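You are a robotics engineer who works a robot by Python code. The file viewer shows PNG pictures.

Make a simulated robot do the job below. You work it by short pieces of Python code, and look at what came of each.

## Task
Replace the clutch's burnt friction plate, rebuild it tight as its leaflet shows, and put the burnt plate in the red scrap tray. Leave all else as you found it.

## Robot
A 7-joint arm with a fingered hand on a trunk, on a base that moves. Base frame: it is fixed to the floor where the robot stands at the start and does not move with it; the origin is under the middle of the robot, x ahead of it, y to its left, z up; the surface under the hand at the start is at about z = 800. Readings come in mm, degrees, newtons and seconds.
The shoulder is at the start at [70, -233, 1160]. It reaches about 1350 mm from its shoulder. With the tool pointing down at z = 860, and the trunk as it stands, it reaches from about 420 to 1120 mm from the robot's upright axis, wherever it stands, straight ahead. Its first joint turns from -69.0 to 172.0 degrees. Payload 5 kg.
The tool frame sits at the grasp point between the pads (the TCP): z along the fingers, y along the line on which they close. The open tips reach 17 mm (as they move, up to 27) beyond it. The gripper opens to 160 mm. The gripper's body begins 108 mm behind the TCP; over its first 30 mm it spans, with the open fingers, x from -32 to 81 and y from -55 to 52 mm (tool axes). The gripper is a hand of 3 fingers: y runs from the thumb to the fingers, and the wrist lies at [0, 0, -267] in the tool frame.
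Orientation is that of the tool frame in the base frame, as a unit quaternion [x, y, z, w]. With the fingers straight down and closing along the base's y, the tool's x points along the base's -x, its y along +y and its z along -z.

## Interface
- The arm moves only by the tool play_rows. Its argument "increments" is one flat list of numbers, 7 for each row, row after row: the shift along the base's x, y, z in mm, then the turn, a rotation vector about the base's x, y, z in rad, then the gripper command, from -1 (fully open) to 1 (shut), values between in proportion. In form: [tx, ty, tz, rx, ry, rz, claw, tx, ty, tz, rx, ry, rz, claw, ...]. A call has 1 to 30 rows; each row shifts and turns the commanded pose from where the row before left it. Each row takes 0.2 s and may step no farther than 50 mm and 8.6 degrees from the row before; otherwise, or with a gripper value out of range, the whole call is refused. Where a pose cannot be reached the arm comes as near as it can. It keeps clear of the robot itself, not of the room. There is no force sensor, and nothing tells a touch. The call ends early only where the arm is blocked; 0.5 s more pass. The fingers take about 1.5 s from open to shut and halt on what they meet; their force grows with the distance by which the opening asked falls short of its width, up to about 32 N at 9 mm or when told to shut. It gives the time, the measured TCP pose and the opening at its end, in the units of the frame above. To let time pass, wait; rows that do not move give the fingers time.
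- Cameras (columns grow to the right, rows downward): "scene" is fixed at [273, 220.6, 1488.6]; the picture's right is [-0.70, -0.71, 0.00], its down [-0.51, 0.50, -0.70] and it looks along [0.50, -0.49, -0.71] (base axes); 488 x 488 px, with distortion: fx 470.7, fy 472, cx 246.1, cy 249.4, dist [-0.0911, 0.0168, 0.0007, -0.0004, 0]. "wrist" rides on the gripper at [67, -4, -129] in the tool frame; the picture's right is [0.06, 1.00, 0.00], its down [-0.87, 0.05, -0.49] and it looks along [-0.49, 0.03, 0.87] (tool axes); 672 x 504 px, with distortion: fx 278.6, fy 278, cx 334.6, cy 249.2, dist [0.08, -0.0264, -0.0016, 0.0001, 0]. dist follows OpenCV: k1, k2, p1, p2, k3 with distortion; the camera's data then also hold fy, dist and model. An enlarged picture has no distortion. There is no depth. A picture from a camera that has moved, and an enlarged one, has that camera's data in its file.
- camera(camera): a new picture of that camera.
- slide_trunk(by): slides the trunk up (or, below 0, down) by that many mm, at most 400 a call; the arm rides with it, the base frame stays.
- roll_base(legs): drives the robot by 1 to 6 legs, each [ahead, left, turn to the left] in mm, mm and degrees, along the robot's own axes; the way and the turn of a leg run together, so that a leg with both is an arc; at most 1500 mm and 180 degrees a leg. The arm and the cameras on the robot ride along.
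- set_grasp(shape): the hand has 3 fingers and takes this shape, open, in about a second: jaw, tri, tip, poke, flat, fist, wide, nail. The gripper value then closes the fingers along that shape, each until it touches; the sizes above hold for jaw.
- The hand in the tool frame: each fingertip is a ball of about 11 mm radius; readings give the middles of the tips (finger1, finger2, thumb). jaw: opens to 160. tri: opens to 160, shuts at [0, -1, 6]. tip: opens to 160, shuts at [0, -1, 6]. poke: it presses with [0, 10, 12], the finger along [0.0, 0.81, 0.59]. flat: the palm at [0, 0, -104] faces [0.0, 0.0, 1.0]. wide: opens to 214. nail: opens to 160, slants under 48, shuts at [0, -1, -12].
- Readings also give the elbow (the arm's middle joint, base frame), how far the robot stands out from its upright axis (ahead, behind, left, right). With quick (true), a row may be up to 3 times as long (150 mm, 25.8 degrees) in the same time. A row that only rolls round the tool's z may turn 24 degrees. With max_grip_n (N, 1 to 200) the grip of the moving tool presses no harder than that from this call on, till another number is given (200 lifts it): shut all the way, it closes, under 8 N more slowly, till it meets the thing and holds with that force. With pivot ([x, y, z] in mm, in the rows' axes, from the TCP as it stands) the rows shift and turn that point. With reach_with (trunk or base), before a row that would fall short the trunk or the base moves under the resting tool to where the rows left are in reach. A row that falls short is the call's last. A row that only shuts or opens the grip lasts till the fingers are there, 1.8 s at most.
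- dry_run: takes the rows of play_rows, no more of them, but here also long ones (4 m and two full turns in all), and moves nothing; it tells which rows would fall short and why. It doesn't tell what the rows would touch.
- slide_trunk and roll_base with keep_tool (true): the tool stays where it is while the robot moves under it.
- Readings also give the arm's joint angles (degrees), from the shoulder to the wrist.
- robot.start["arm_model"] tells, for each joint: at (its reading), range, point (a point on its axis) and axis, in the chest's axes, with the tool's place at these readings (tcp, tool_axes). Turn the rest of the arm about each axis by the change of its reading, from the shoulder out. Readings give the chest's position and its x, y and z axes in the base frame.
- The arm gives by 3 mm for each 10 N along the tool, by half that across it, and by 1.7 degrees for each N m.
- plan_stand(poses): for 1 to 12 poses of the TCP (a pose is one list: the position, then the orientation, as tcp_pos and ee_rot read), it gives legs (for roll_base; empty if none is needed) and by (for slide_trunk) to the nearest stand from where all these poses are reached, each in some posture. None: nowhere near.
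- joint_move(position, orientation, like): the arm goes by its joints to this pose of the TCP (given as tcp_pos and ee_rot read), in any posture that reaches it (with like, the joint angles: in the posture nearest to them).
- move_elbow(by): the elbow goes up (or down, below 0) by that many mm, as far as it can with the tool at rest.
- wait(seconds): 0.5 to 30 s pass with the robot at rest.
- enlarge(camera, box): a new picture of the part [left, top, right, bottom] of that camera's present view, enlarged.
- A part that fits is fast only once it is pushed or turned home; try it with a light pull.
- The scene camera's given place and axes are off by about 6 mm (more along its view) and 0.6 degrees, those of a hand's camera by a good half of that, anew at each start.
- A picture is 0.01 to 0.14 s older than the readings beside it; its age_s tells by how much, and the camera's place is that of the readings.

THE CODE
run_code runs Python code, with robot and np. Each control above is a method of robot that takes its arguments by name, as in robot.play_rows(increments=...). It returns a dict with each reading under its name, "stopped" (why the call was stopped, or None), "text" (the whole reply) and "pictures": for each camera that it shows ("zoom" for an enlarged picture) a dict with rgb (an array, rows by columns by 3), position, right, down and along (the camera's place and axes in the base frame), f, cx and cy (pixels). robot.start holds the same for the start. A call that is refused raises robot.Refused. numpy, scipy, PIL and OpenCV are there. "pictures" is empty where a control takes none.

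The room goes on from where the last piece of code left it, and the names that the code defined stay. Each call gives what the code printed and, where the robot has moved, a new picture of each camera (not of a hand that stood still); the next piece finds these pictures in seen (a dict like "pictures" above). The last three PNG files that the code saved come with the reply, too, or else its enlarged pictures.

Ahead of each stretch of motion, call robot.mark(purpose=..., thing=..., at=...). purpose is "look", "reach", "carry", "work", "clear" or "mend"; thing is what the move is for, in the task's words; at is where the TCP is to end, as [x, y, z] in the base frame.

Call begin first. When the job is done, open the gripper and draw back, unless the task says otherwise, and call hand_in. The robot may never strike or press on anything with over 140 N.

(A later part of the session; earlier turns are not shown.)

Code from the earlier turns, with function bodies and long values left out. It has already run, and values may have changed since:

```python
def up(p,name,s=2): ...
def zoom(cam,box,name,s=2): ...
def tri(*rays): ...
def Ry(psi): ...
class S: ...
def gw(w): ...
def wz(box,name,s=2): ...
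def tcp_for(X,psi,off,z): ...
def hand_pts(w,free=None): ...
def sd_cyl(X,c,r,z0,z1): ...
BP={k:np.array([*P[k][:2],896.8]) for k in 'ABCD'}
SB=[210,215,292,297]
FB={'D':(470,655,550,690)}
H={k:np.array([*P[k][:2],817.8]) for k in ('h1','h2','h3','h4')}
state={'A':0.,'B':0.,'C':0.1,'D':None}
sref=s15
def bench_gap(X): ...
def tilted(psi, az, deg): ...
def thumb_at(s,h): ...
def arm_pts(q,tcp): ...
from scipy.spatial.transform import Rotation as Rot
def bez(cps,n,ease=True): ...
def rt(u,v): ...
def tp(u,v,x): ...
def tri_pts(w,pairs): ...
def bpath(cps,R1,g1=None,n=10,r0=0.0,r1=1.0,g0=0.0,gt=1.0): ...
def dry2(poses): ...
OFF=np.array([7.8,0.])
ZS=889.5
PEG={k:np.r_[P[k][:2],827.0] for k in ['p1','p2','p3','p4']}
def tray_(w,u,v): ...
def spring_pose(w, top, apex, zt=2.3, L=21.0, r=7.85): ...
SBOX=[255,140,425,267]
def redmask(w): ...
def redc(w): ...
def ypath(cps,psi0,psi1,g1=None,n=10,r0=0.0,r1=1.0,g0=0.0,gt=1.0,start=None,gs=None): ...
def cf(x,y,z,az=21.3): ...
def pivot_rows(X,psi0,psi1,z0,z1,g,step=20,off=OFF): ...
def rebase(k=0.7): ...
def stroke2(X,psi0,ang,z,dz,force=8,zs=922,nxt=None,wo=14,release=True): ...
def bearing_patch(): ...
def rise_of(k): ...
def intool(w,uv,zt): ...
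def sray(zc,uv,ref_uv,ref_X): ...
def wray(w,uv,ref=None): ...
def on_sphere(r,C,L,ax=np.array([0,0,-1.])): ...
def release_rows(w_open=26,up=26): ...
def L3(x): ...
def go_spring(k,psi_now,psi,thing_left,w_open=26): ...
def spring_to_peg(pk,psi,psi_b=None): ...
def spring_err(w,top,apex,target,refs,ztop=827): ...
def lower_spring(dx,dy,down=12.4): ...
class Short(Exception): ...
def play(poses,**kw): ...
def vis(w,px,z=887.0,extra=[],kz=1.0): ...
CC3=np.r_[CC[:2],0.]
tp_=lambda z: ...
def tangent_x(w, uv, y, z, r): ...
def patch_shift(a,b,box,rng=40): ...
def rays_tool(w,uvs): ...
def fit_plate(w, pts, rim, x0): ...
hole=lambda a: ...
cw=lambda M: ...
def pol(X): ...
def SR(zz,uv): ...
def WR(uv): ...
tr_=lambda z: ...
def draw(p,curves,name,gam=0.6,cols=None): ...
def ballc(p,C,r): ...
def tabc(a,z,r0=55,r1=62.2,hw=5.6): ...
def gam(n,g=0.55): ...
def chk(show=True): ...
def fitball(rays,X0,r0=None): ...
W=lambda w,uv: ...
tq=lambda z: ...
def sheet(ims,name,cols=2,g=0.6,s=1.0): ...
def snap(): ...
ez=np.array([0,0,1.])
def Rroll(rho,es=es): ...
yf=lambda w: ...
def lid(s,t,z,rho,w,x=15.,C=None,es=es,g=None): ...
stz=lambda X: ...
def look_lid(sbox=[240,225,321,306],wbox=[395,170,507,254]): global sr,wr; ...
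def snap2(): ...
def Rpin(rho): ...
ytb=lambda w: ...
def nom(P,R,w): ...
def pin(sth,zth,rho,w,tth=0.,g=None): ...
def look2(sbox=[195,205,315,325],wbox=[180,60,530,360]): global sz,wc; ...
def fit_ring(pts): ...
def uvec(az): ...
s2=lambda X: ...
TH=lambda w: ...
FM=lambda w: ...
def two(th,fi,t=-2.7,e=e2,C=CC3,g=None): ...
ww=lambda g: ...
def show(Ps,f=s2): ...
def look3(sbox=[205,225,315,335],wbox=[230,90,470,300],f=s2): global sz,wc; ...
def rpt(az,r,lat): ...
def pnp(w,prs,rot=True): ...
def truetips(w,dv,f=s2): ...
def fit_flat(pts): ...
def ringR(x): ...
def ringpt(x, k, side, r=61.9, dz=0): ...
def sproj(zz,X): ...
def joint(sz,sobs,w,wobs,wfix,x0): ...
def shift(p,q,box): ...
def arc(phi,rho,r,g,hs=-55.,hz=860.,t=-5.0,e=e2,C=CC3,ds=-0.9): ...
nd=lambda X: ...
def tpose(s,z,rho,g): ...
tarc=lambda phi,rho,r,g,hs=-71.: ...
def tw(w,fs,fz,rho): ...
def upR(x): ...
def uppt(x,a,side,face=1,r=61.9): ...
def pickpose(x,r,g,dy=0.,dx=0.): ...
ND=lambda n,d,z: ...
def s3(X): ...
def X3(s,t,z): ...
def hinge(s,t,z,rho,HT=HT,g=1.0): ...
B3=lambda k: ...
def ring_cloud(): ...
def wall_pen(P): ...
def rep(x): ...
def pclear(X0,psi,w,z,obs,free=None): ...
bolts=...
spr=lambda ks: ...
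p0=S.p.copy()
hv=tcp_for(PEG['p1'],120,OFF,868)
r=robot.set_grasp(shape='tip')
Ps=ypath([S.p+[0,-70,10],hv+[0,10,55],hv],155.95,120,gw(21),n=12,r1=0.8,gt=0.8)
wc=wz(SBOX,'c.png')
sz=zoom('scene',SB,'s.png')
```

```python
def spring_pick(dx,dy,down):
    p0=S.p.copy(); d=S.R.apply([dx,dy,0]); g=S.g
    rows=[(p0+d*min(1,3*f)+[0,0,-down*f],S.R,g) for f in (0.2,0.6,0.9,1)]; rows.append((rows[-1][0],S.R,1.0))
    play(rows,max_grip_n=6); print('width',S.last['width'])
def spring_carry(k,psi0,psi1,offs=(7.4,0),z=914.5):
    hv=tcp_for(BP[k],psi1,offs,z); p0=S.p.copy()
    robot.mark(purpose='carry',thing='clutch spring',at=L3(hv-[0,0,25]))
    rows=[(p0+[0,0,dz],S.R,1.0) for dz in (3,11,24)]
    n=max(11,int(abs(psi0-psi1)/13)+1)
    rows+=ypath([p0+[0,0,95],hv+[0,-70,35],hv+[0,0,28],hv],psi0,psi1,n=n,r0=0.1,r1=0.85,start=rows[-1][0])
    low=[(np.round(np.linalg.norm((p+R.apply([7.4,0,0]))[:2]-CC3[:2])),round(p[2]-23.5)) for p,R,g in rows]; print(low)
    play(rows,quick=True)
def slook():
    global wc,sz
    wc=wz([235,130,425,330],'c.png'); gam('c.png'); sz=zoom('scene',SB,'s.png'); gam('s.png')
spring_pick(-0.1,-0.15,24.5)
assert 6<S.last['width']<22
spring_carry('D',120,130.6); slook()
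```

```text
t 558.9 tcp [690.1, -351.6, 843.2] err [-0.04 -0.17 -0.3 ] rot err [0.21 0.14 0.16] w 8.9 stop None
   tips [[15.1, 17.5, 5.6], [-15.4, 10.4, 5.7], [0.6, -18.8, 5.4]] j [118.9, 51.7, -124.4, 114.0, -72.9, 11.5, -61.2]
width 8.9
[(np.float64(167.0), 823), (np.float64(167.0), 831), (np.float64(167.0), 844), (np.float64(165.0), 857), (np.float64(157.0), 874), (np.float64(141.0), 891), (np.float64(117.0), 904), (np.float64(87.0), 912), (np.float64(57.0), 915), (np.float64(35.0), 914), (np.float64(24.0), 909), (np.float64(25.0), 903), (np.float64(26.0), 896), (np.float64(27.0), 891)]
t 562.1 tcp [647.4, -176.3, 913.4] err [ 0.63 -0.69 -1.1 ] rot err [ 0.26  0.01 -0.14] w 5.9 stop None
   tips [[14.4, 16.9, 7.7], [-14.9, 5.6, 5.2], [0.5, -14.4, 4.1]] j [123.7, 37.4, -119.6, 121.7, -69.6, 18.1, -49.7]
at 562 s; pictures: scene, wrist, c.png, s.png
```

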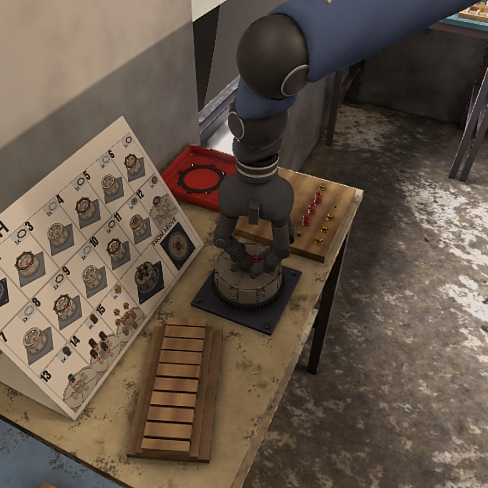

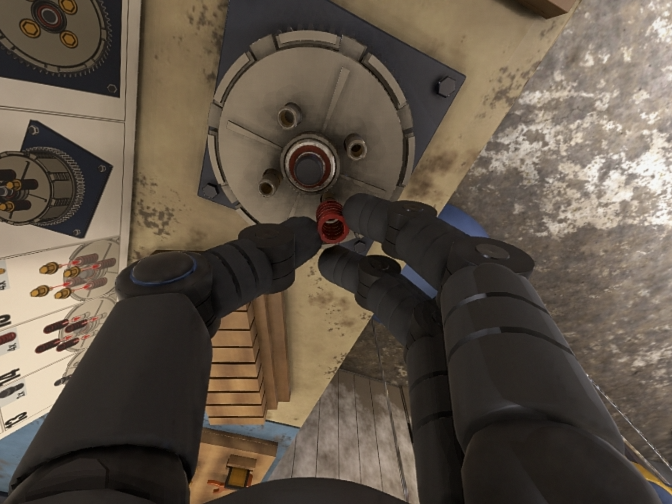

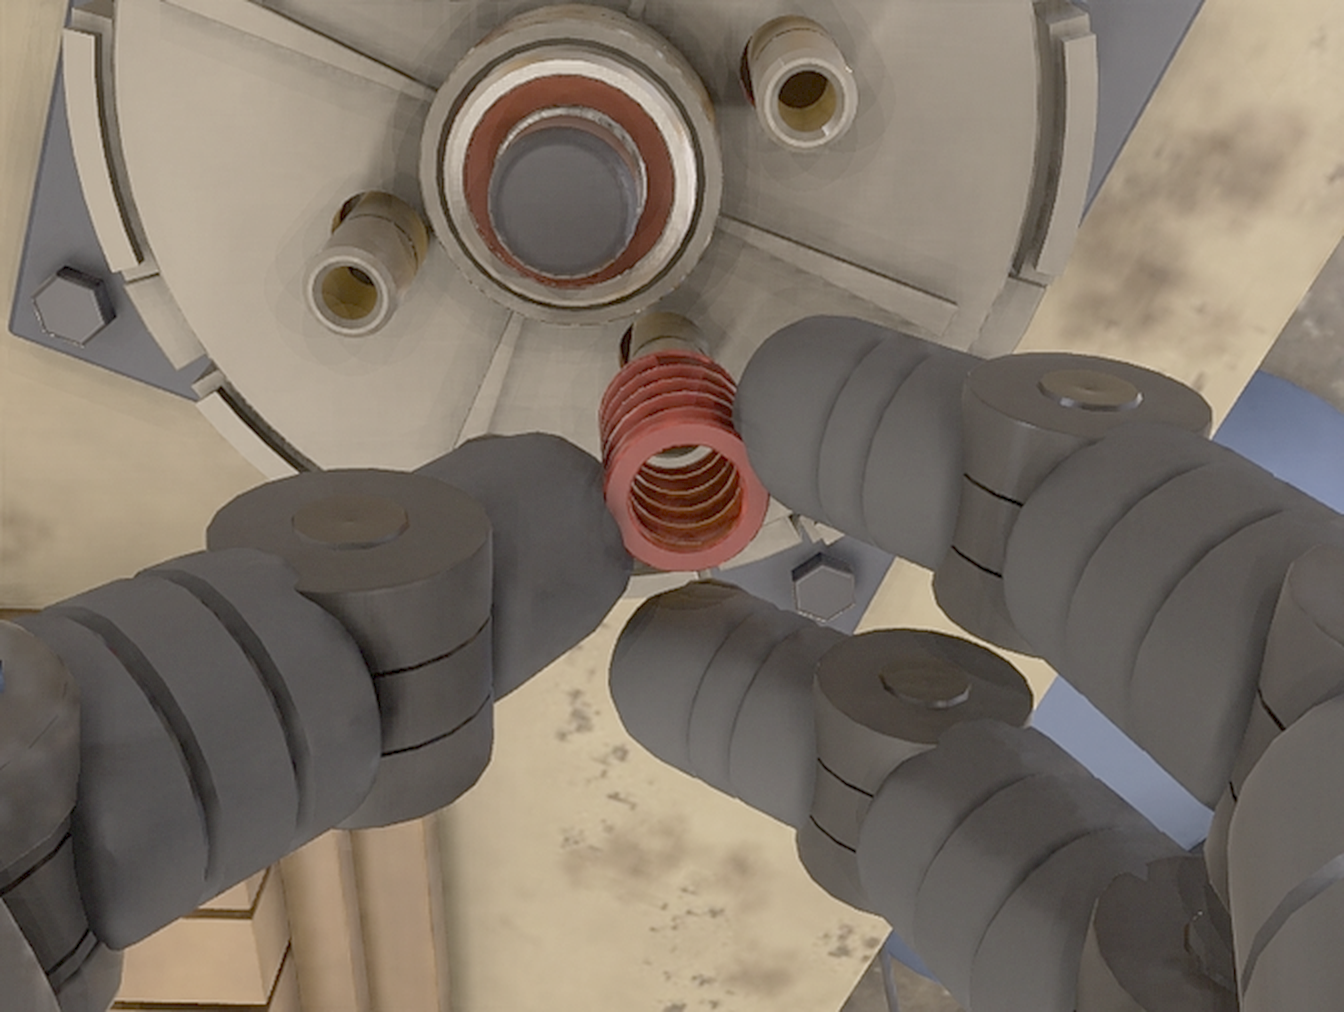

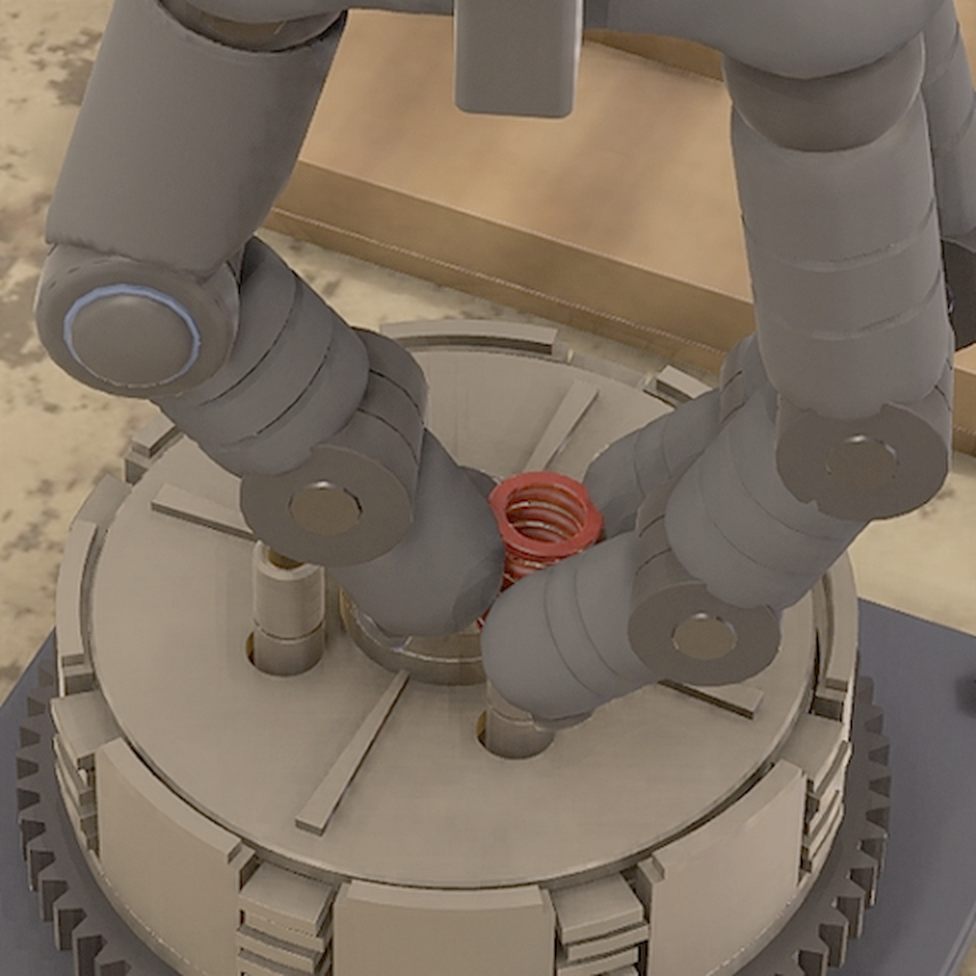

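```python
w3=wz([295,180,375,260],'c2.png'); gam('c2.png')
t=vis(wc,{'C':(349,291),'B':(806,100)})
dv=t-wc['tcp']
o,d=W(wc,(688,496)); X,res=tri((o+dv,d),SR(sz,(546,513))); print('top',X,res,'tool',wc['Rt'].inv().apply(X-t))
T_,B_=spring_pose(wc,(688,496),(672,352),zt=1.5,L=22,r=8.2); print(T_,B_)
print('post in tool',wc['Rt'].inv().apply(B3('D')-t))
```

```text
dv [-0.71 -0.57  0.46] res [np.float64(0.04), np.float64(0.04)] true tcp [ 647.8 -176.1  913.5] vs cmd [ 1.1 -0.5 -1. ]
top [ 650.35 -183.8   910.9 ] [0.19, 0.19] tool [7.51 3.07 2.53]
[7.98 2.86 1.5 ] [ 6.84  0.55 23.5 ]
post in tool [ 6.42  0.47 26.43]
at 562 s; pictures: c2.png
```

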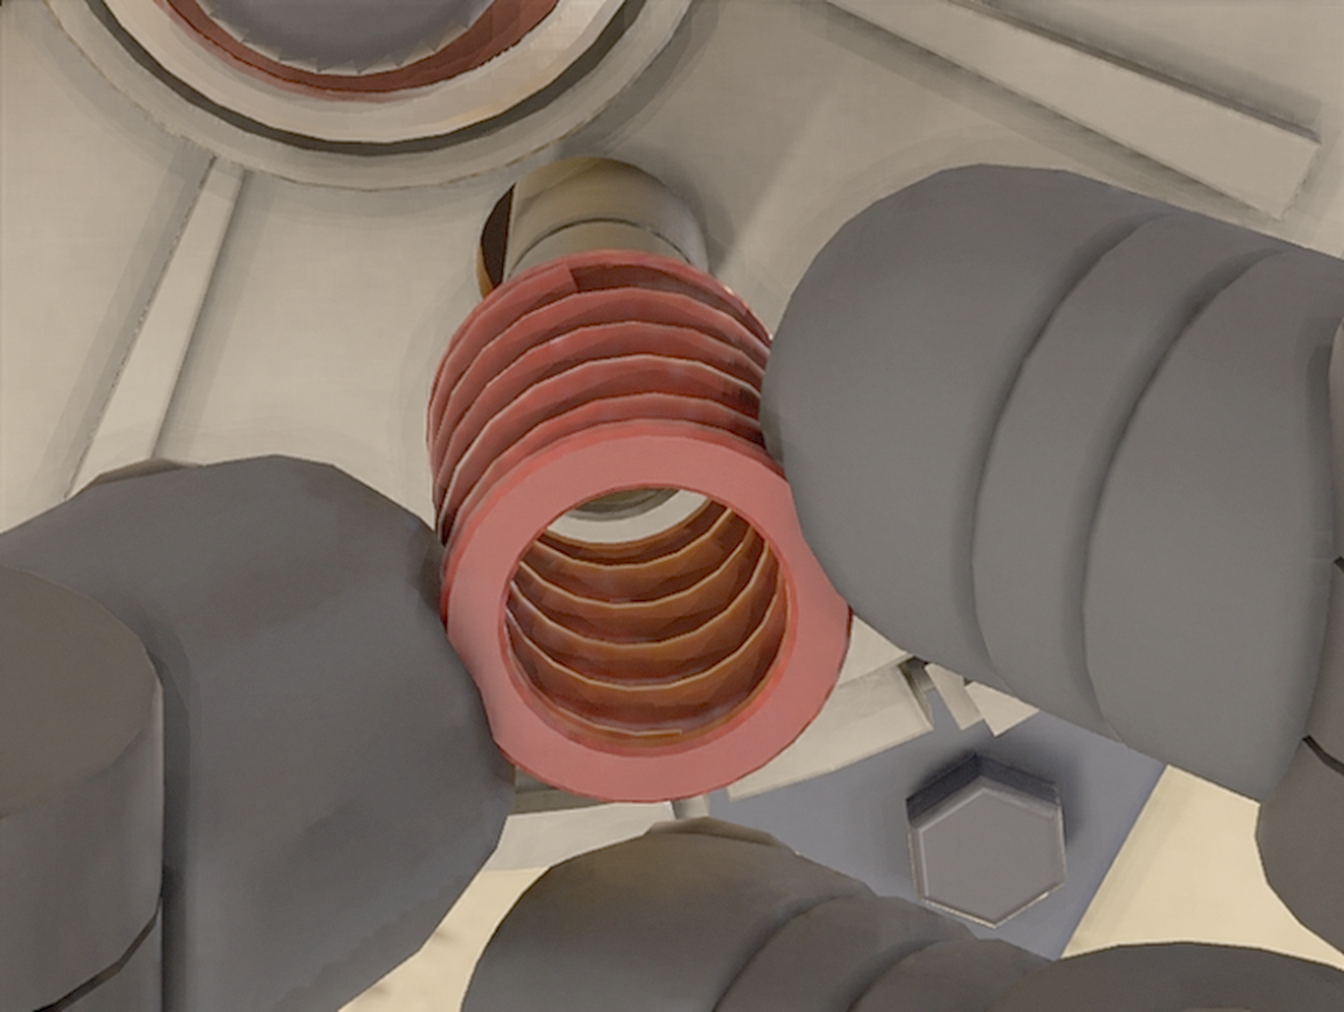

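```python
def spring_on(T_,B_,err,down=22.5,k=0.75):
    # T_,B_: spring top and foot in the tool frame; err: tool xy shift that puts the foot over the post
    global wc
    R0_=S.R; ax=R0_.apply(np.array(B_)-np.array(T_)); ax/=np.linalg.norm(ax)
    rv=np.cross(ax,-ez); rv=rv/np.linalg.norm(rv)*np.arccos(-ax[2])*k; print('lean',np.degrees(np.linalg.norm(rv)).round(1))
    F=S.p+R0_.apply(B_)+R0_.apply([err[0],err[1],0])
    def pose(dz,f):
        R=Rot.from_rotvec(rv*f)*R0_; return (F-[0,0,dz]-R.apply(B_),R,1.0)
    c0=redc(wz(SBOX,'a3.png'))
    play([pose(0.3,0.15),pose(1.5,0.3),pose(4,0.5),pose(7.5,0.7)])
    c1=redc(wz(SBOX,'a3.png')); gam('a3.png'); print('in-hand shift',np.round(c1-c0,1))
    return [pose(10.5,0.9),pose(15,1),pose(19.5,1),pose(down,1)]
rest=spring_on((7.5,3.07,2.5),(6.4,0.5,24.7),(-0.2,0))
slook()
```

```text
lean 5.4
t 563.3 tcp [647.4, -175.0, 906.0] err [ 0.04 -0.99 -0.75] rot err [ 0.1  -0.03 -0.04] w 5.9 stop None
   tips [[14.4, 16.9, 7.7], [-14.9, 5.6, 5.2], [0.5, -14.4, 4.1]] j [123.6, 34.4, -120.9, 120.4, -70.9, 19.1, -49.3]
in-hand shift [-0.4  2.7 -4.6]
at 563 s; pictures: scene, wrist, a3.png, c.png, s.png
```

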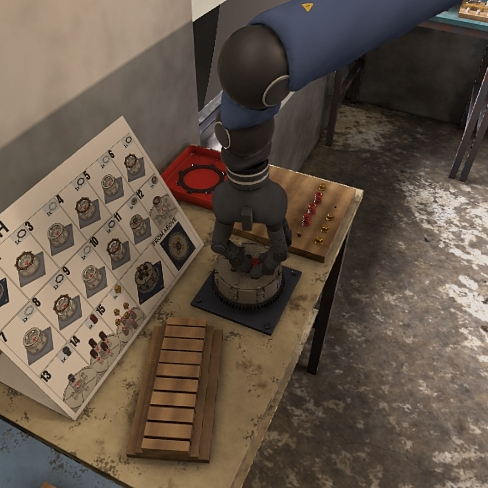

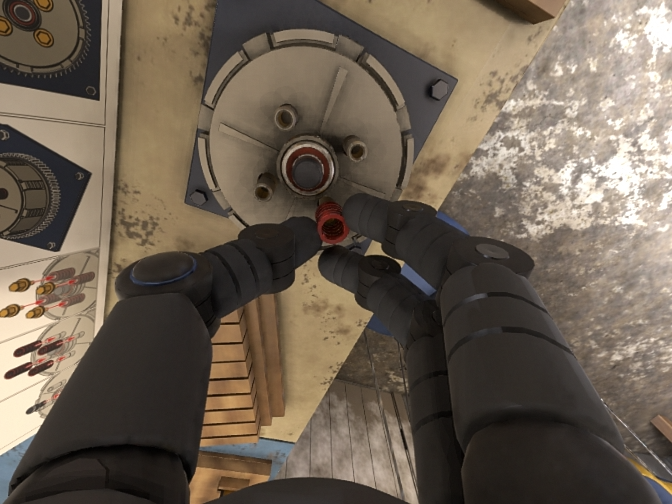

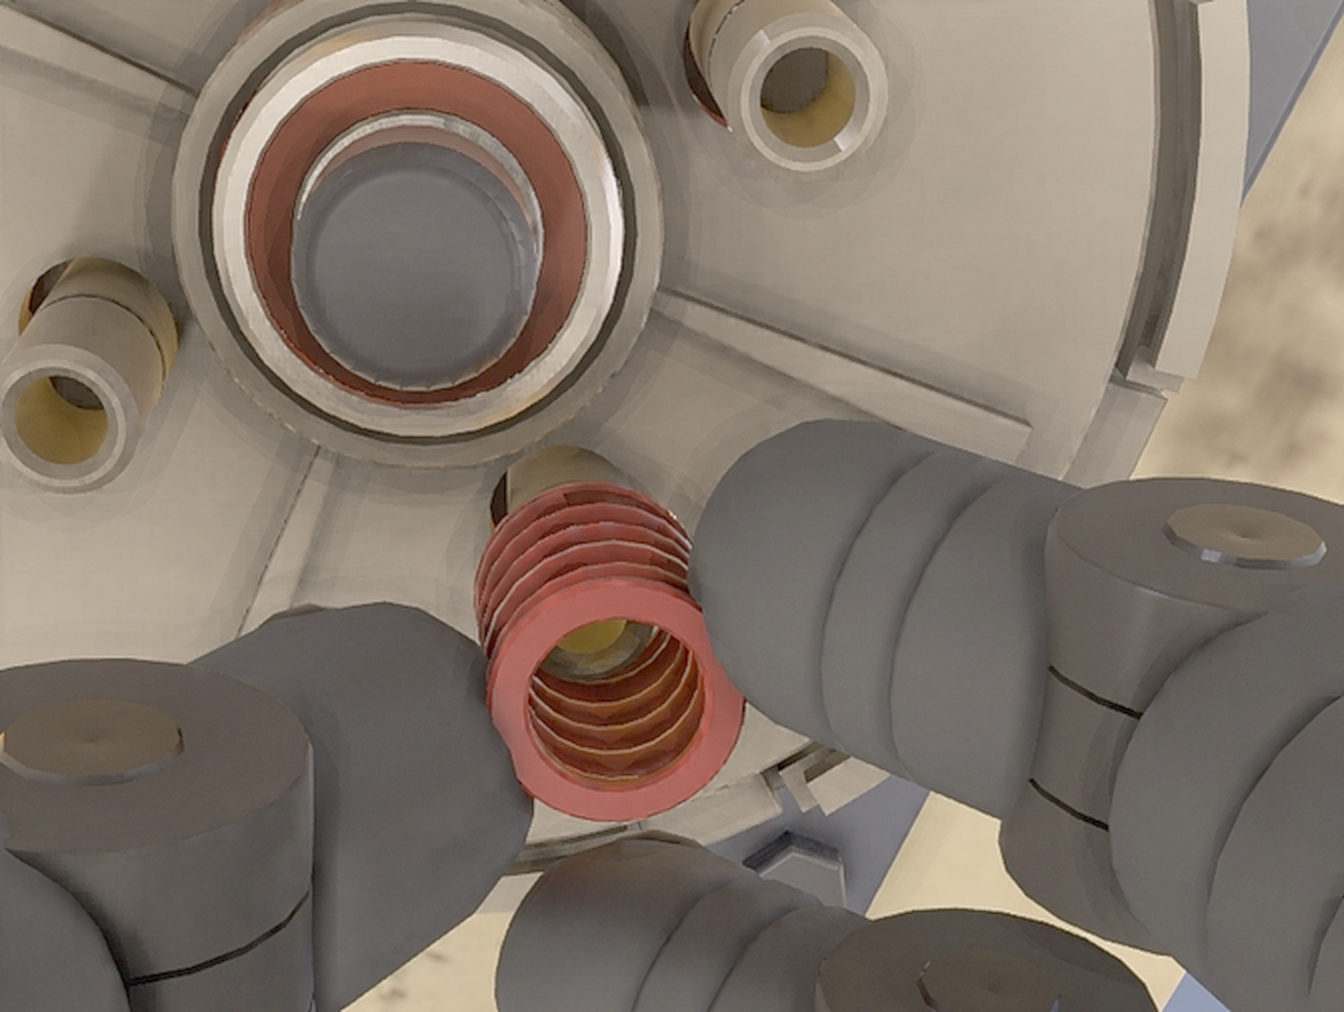

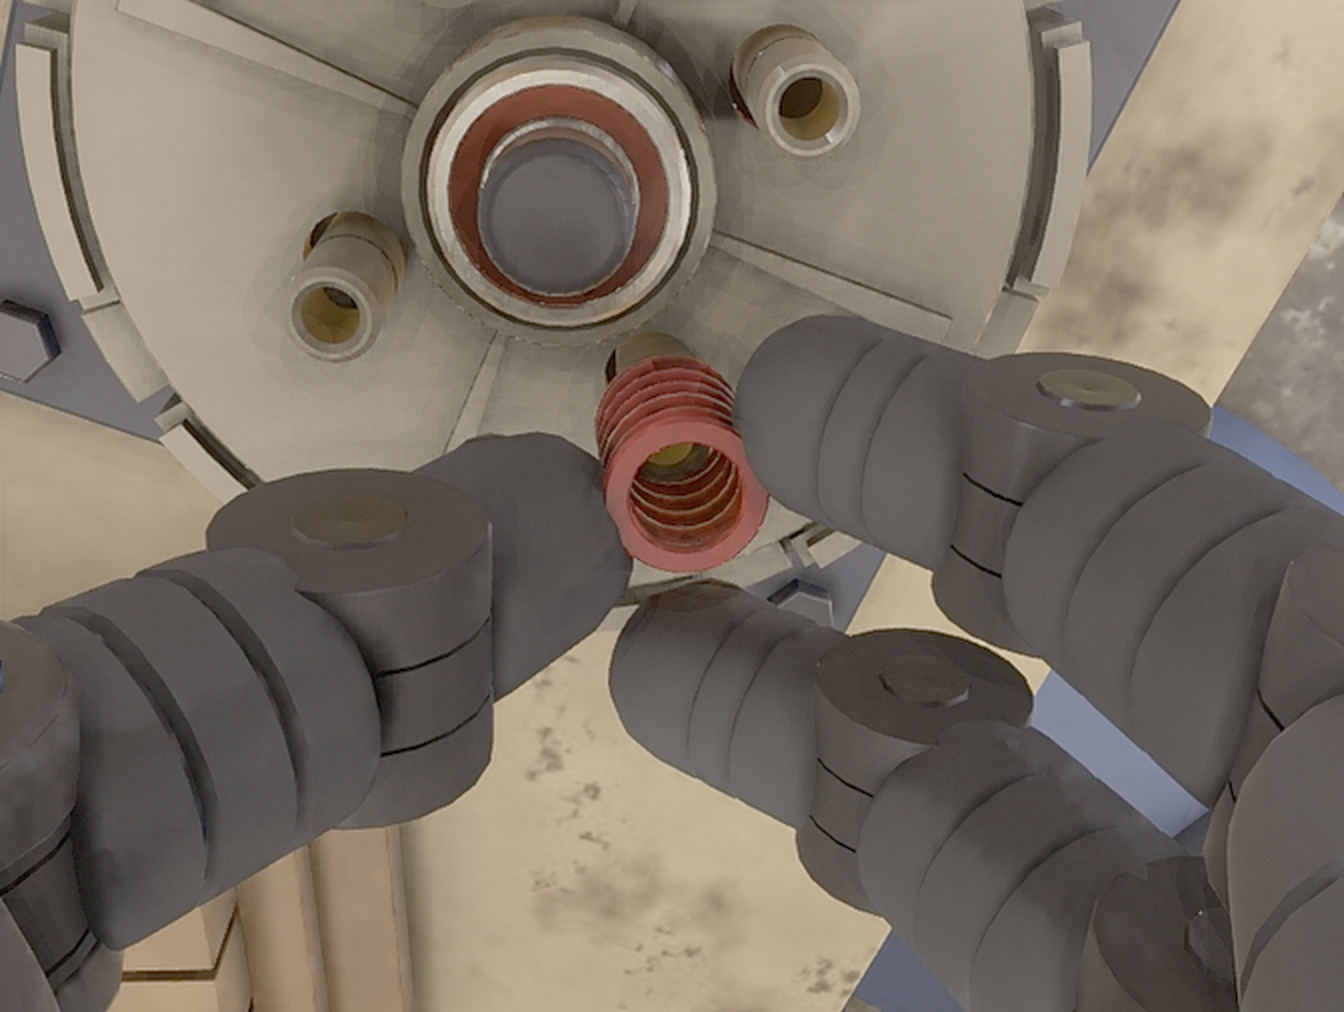

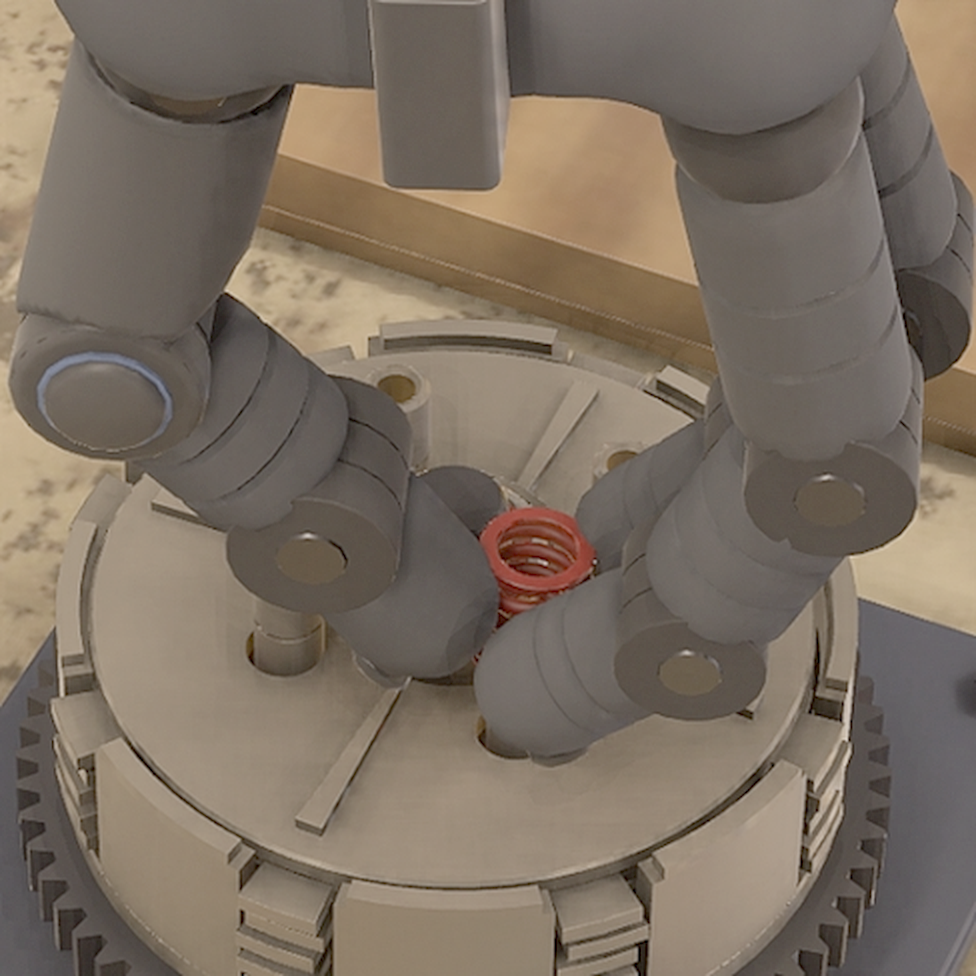

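```python
def spring_next(rest,pk,psi0,psi1,thing='clutch spring',zh=868,X=None,wo=21):
    global wc,sz
    play(rest); wq=wz(SBOX,'a3.png'); gam('a3.png')
    p0=S.p.copy(); g=gw(24)
    robot.mark(purpose='clear',thing='clutch spring',at=L3(p0+[0,0,28]))
    play([(p0,S.R,g),(p0+[0,0,8],S.R,g),(p0+[0,0,28],S.R,g)])
    X=PEG[pk] if X is None else X
    hv=tcp_for(X,psi1,OFF,zh)
    robot.mark(purpose='reach',thing=thing,at=L3(hv-[0,0,24.5]))
    n=max(9,int(abs(psi0-psi1)/15)+1)
    play(ypath([S.p+[0,0,35],hv+[0,40,85],hv+[0,0,30],hv],psi0,psi1,gw(wo),n=n,r0=0.05,r1=0.85,gt=0.6),quick=True)
    wc=wz(SBOX,'c.png'); gam('c.png'); sz=zoom('scene',SB,'s.png'); gam('s.png')
spring_next(rest,'p2',130.6,120)
```

```text
t 564.4 tcp [647.3, -174.2, 890.1] err [-0.36 -0.81 -1.51] rot err [-0.13  0.02 -0.08] w 6.2 stop None
   tips [[14.4, 17.4, 6.2], [-14.9, 5.6, 5.2], [0.3, -15.6, 5.5]] j [122.3, 32.7, -121.5, 119.7, -71.5, 18.6, -48.9]
t 566.3 tcp [646.1, -174.7, 920.1] err [-1.56 -1.31  0.49] rot err [-0.02 -0.03 -0.08] w 23.5 stop None
   tips [[15.1, 23.7, 6.2], [-14.5, 21.8, 6.2], [0.3, -23.7, 5.1]] j [124.2, 33.1, -120.3, 119.6, -73.0, 20.9, -49.5]
t 568.6 tcp [704.3, -390.4, 867.3] err [-0.48 -0.92 -0.7 ] rot err [-0.   -0.   -0.16] w 21.1 stop None
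   tips [[14.7, 21.9, 5.7], [-15.1, 20.6, 6.0], [-0.1, -23.0, 5.6]] j [124.7, 52.0, -130.3, 111.2, -71.7, 14.7, -65.6]
at 569 s; pictures: scene, wrist, a3.png, c.png, s.png
```

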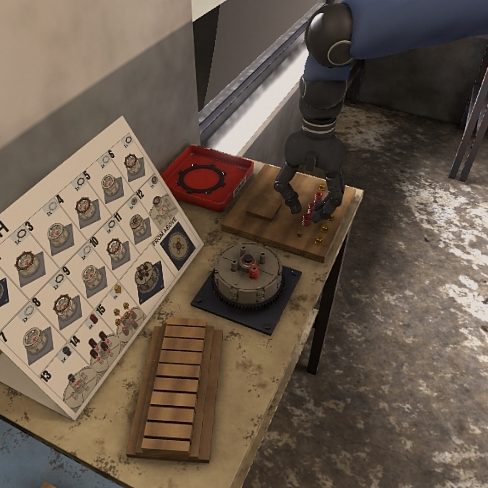

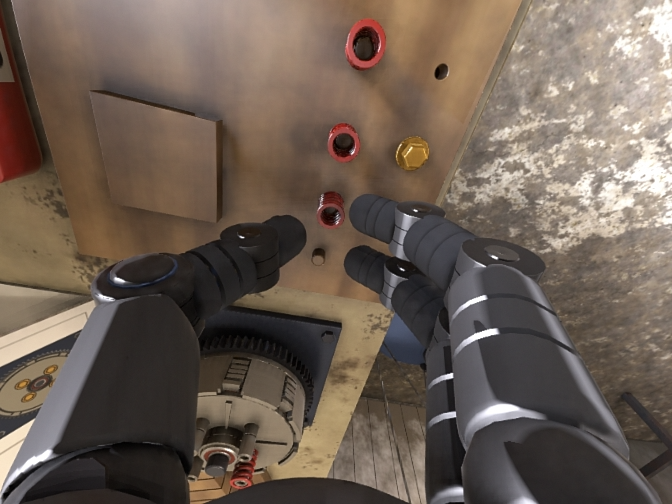

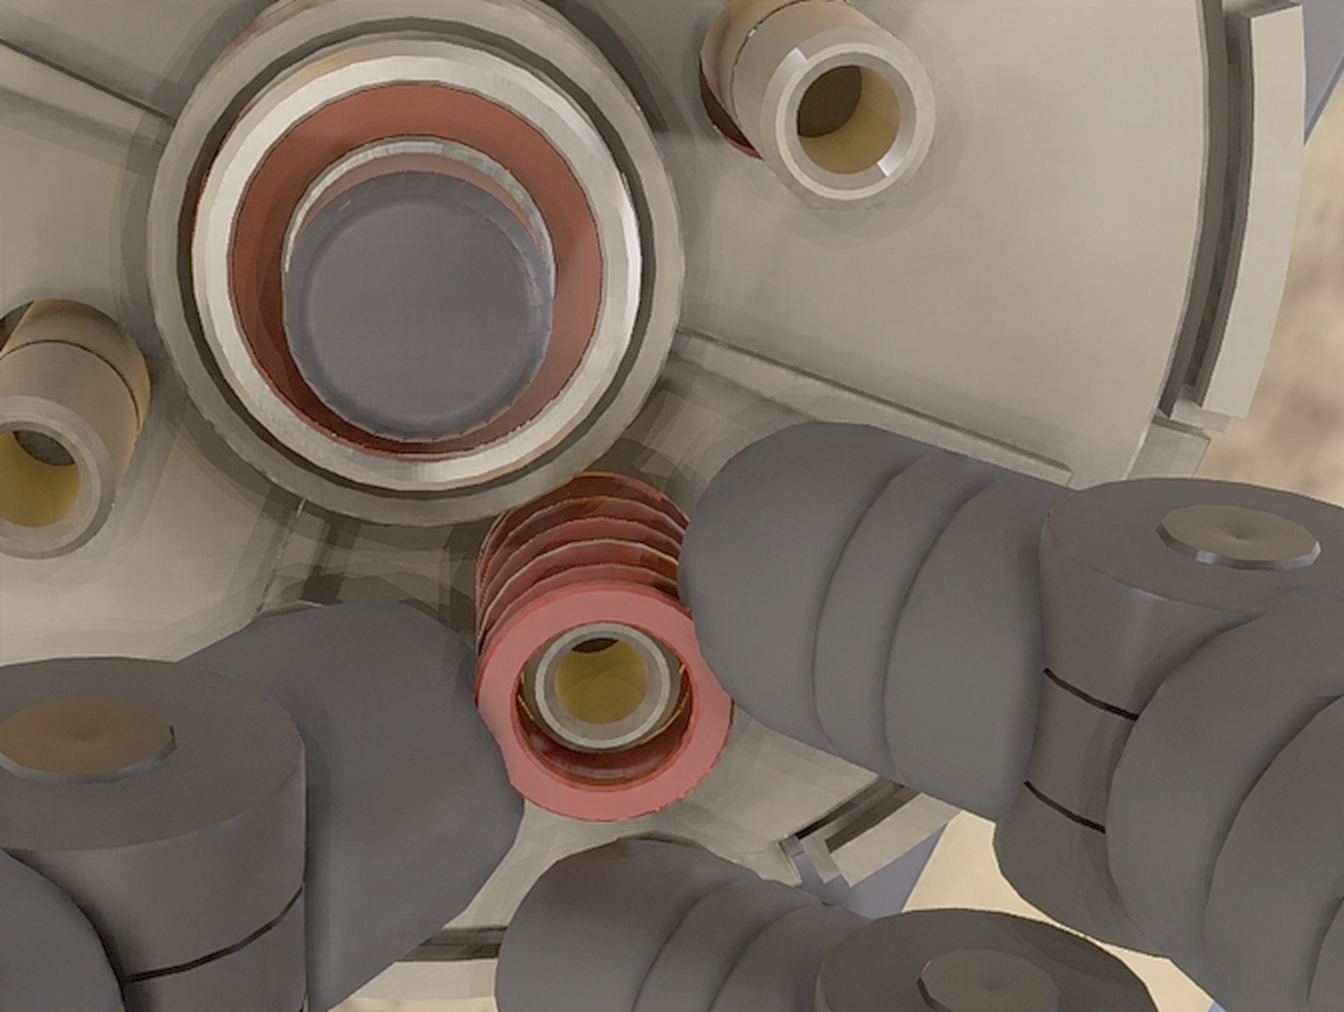

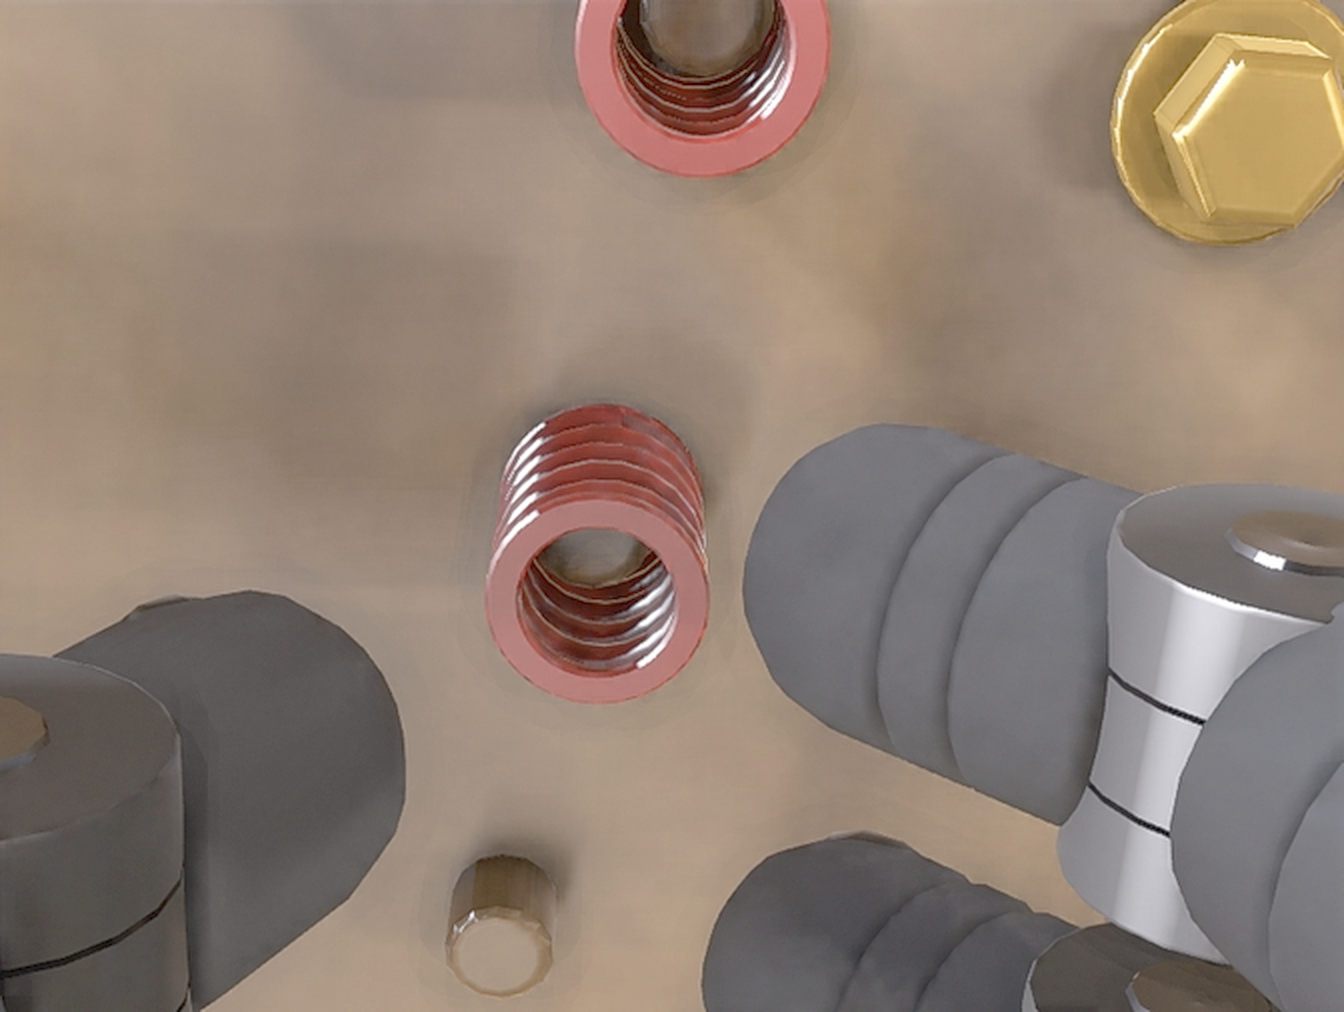

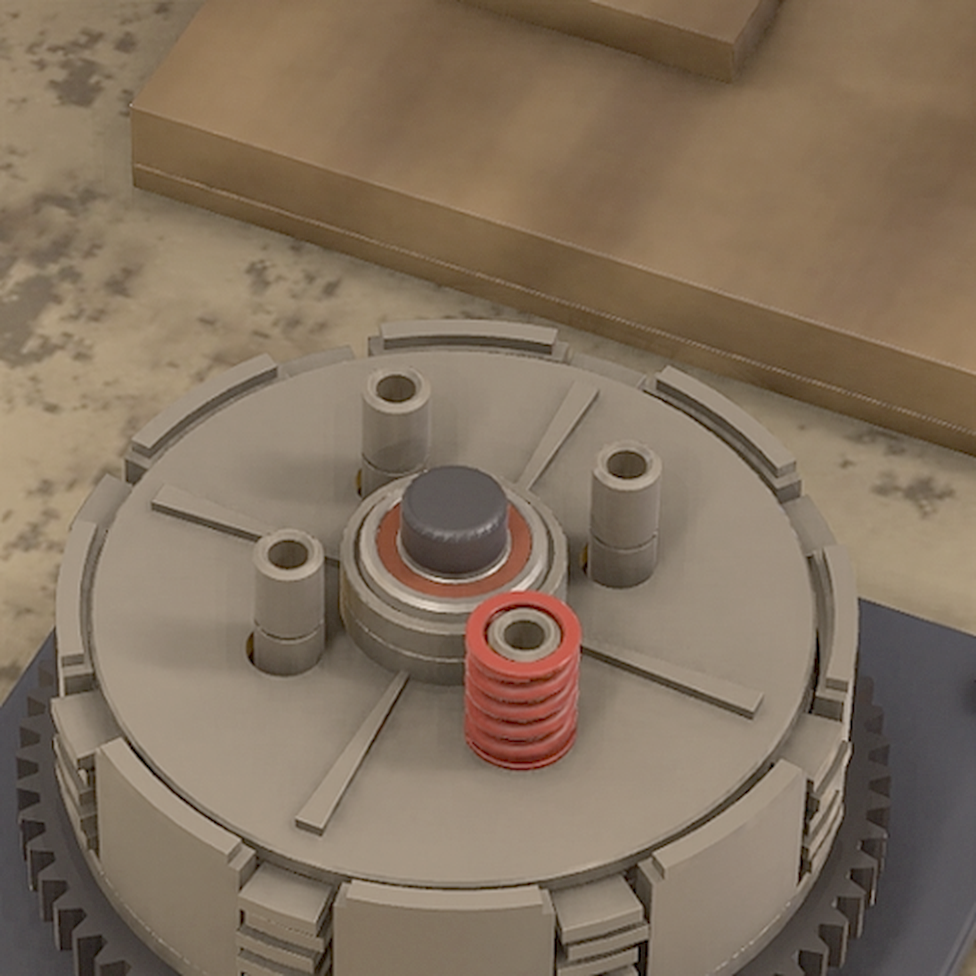

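```python
c=intool(wc,(598,601),26.3); print(c, np.linalg.norm(intool(wc,(486,598),26.3)-intool(wc,(710,604),26.3)))
spring_pick(c[0]-7.7,c[1]-1.0,25)
assert 4<S.last['width']<22
spring_carry('B',120,220.6,offs=(7.0,0.7),z=915); slook(); w3=wz([295,180,375,260],'c2.png'); gam('c2.png')
```

```text
[ 4.41  1.32 26.3 ] 16.68917332253644
t 570.8 tcp [703.5, -388.2, 841.8] err [ 0.65 -1.41 -1.2 ] rot err [-0.   -0.   -0.16] w 9.0 stop None
   tips [[14.9, 16.9, 5.5], [-14.9, 9.3, 5.4], [-0.2, -17.7, 4.6]] j [122.5, 52.1, -130.3, 111.5, -70.4, 12.7, -65.0]
width 9.0
[(np.float64(203.0), 822), (np.float64(203.0), 830), (np.float64(203.0), 844), (np.float64(202.0), 857), (np.float64(194.0), 874), (np.float64(178.0), 890), (np.float64(154.0), 904), (np.float64(123.0), 912), (np.float64(92.0), 915), (np.float64(64.0), 914), (np.float64(44.0), 910), (np.float64(32.0), 904), (np.float64(27.0), 897), (np.float64(26.0), 892)]
t 574.0 tcp [660.1, -220.2, 915.3] err [0.74 0.34 0.3 ] rot err [0.11 0.04 0.  ] w 6.8 stop None
   tips [[14.6, 15.7, 6.5], [-15.1, 6.6, 5.4], [-0.2, -15.7, 3.6]] j [128.7, 39.1, -127.4, 120.8, -65.9, 19.2, -144.5]
at 574 s; pictures: scene, wrist, c.png, s.png, c2.png
```

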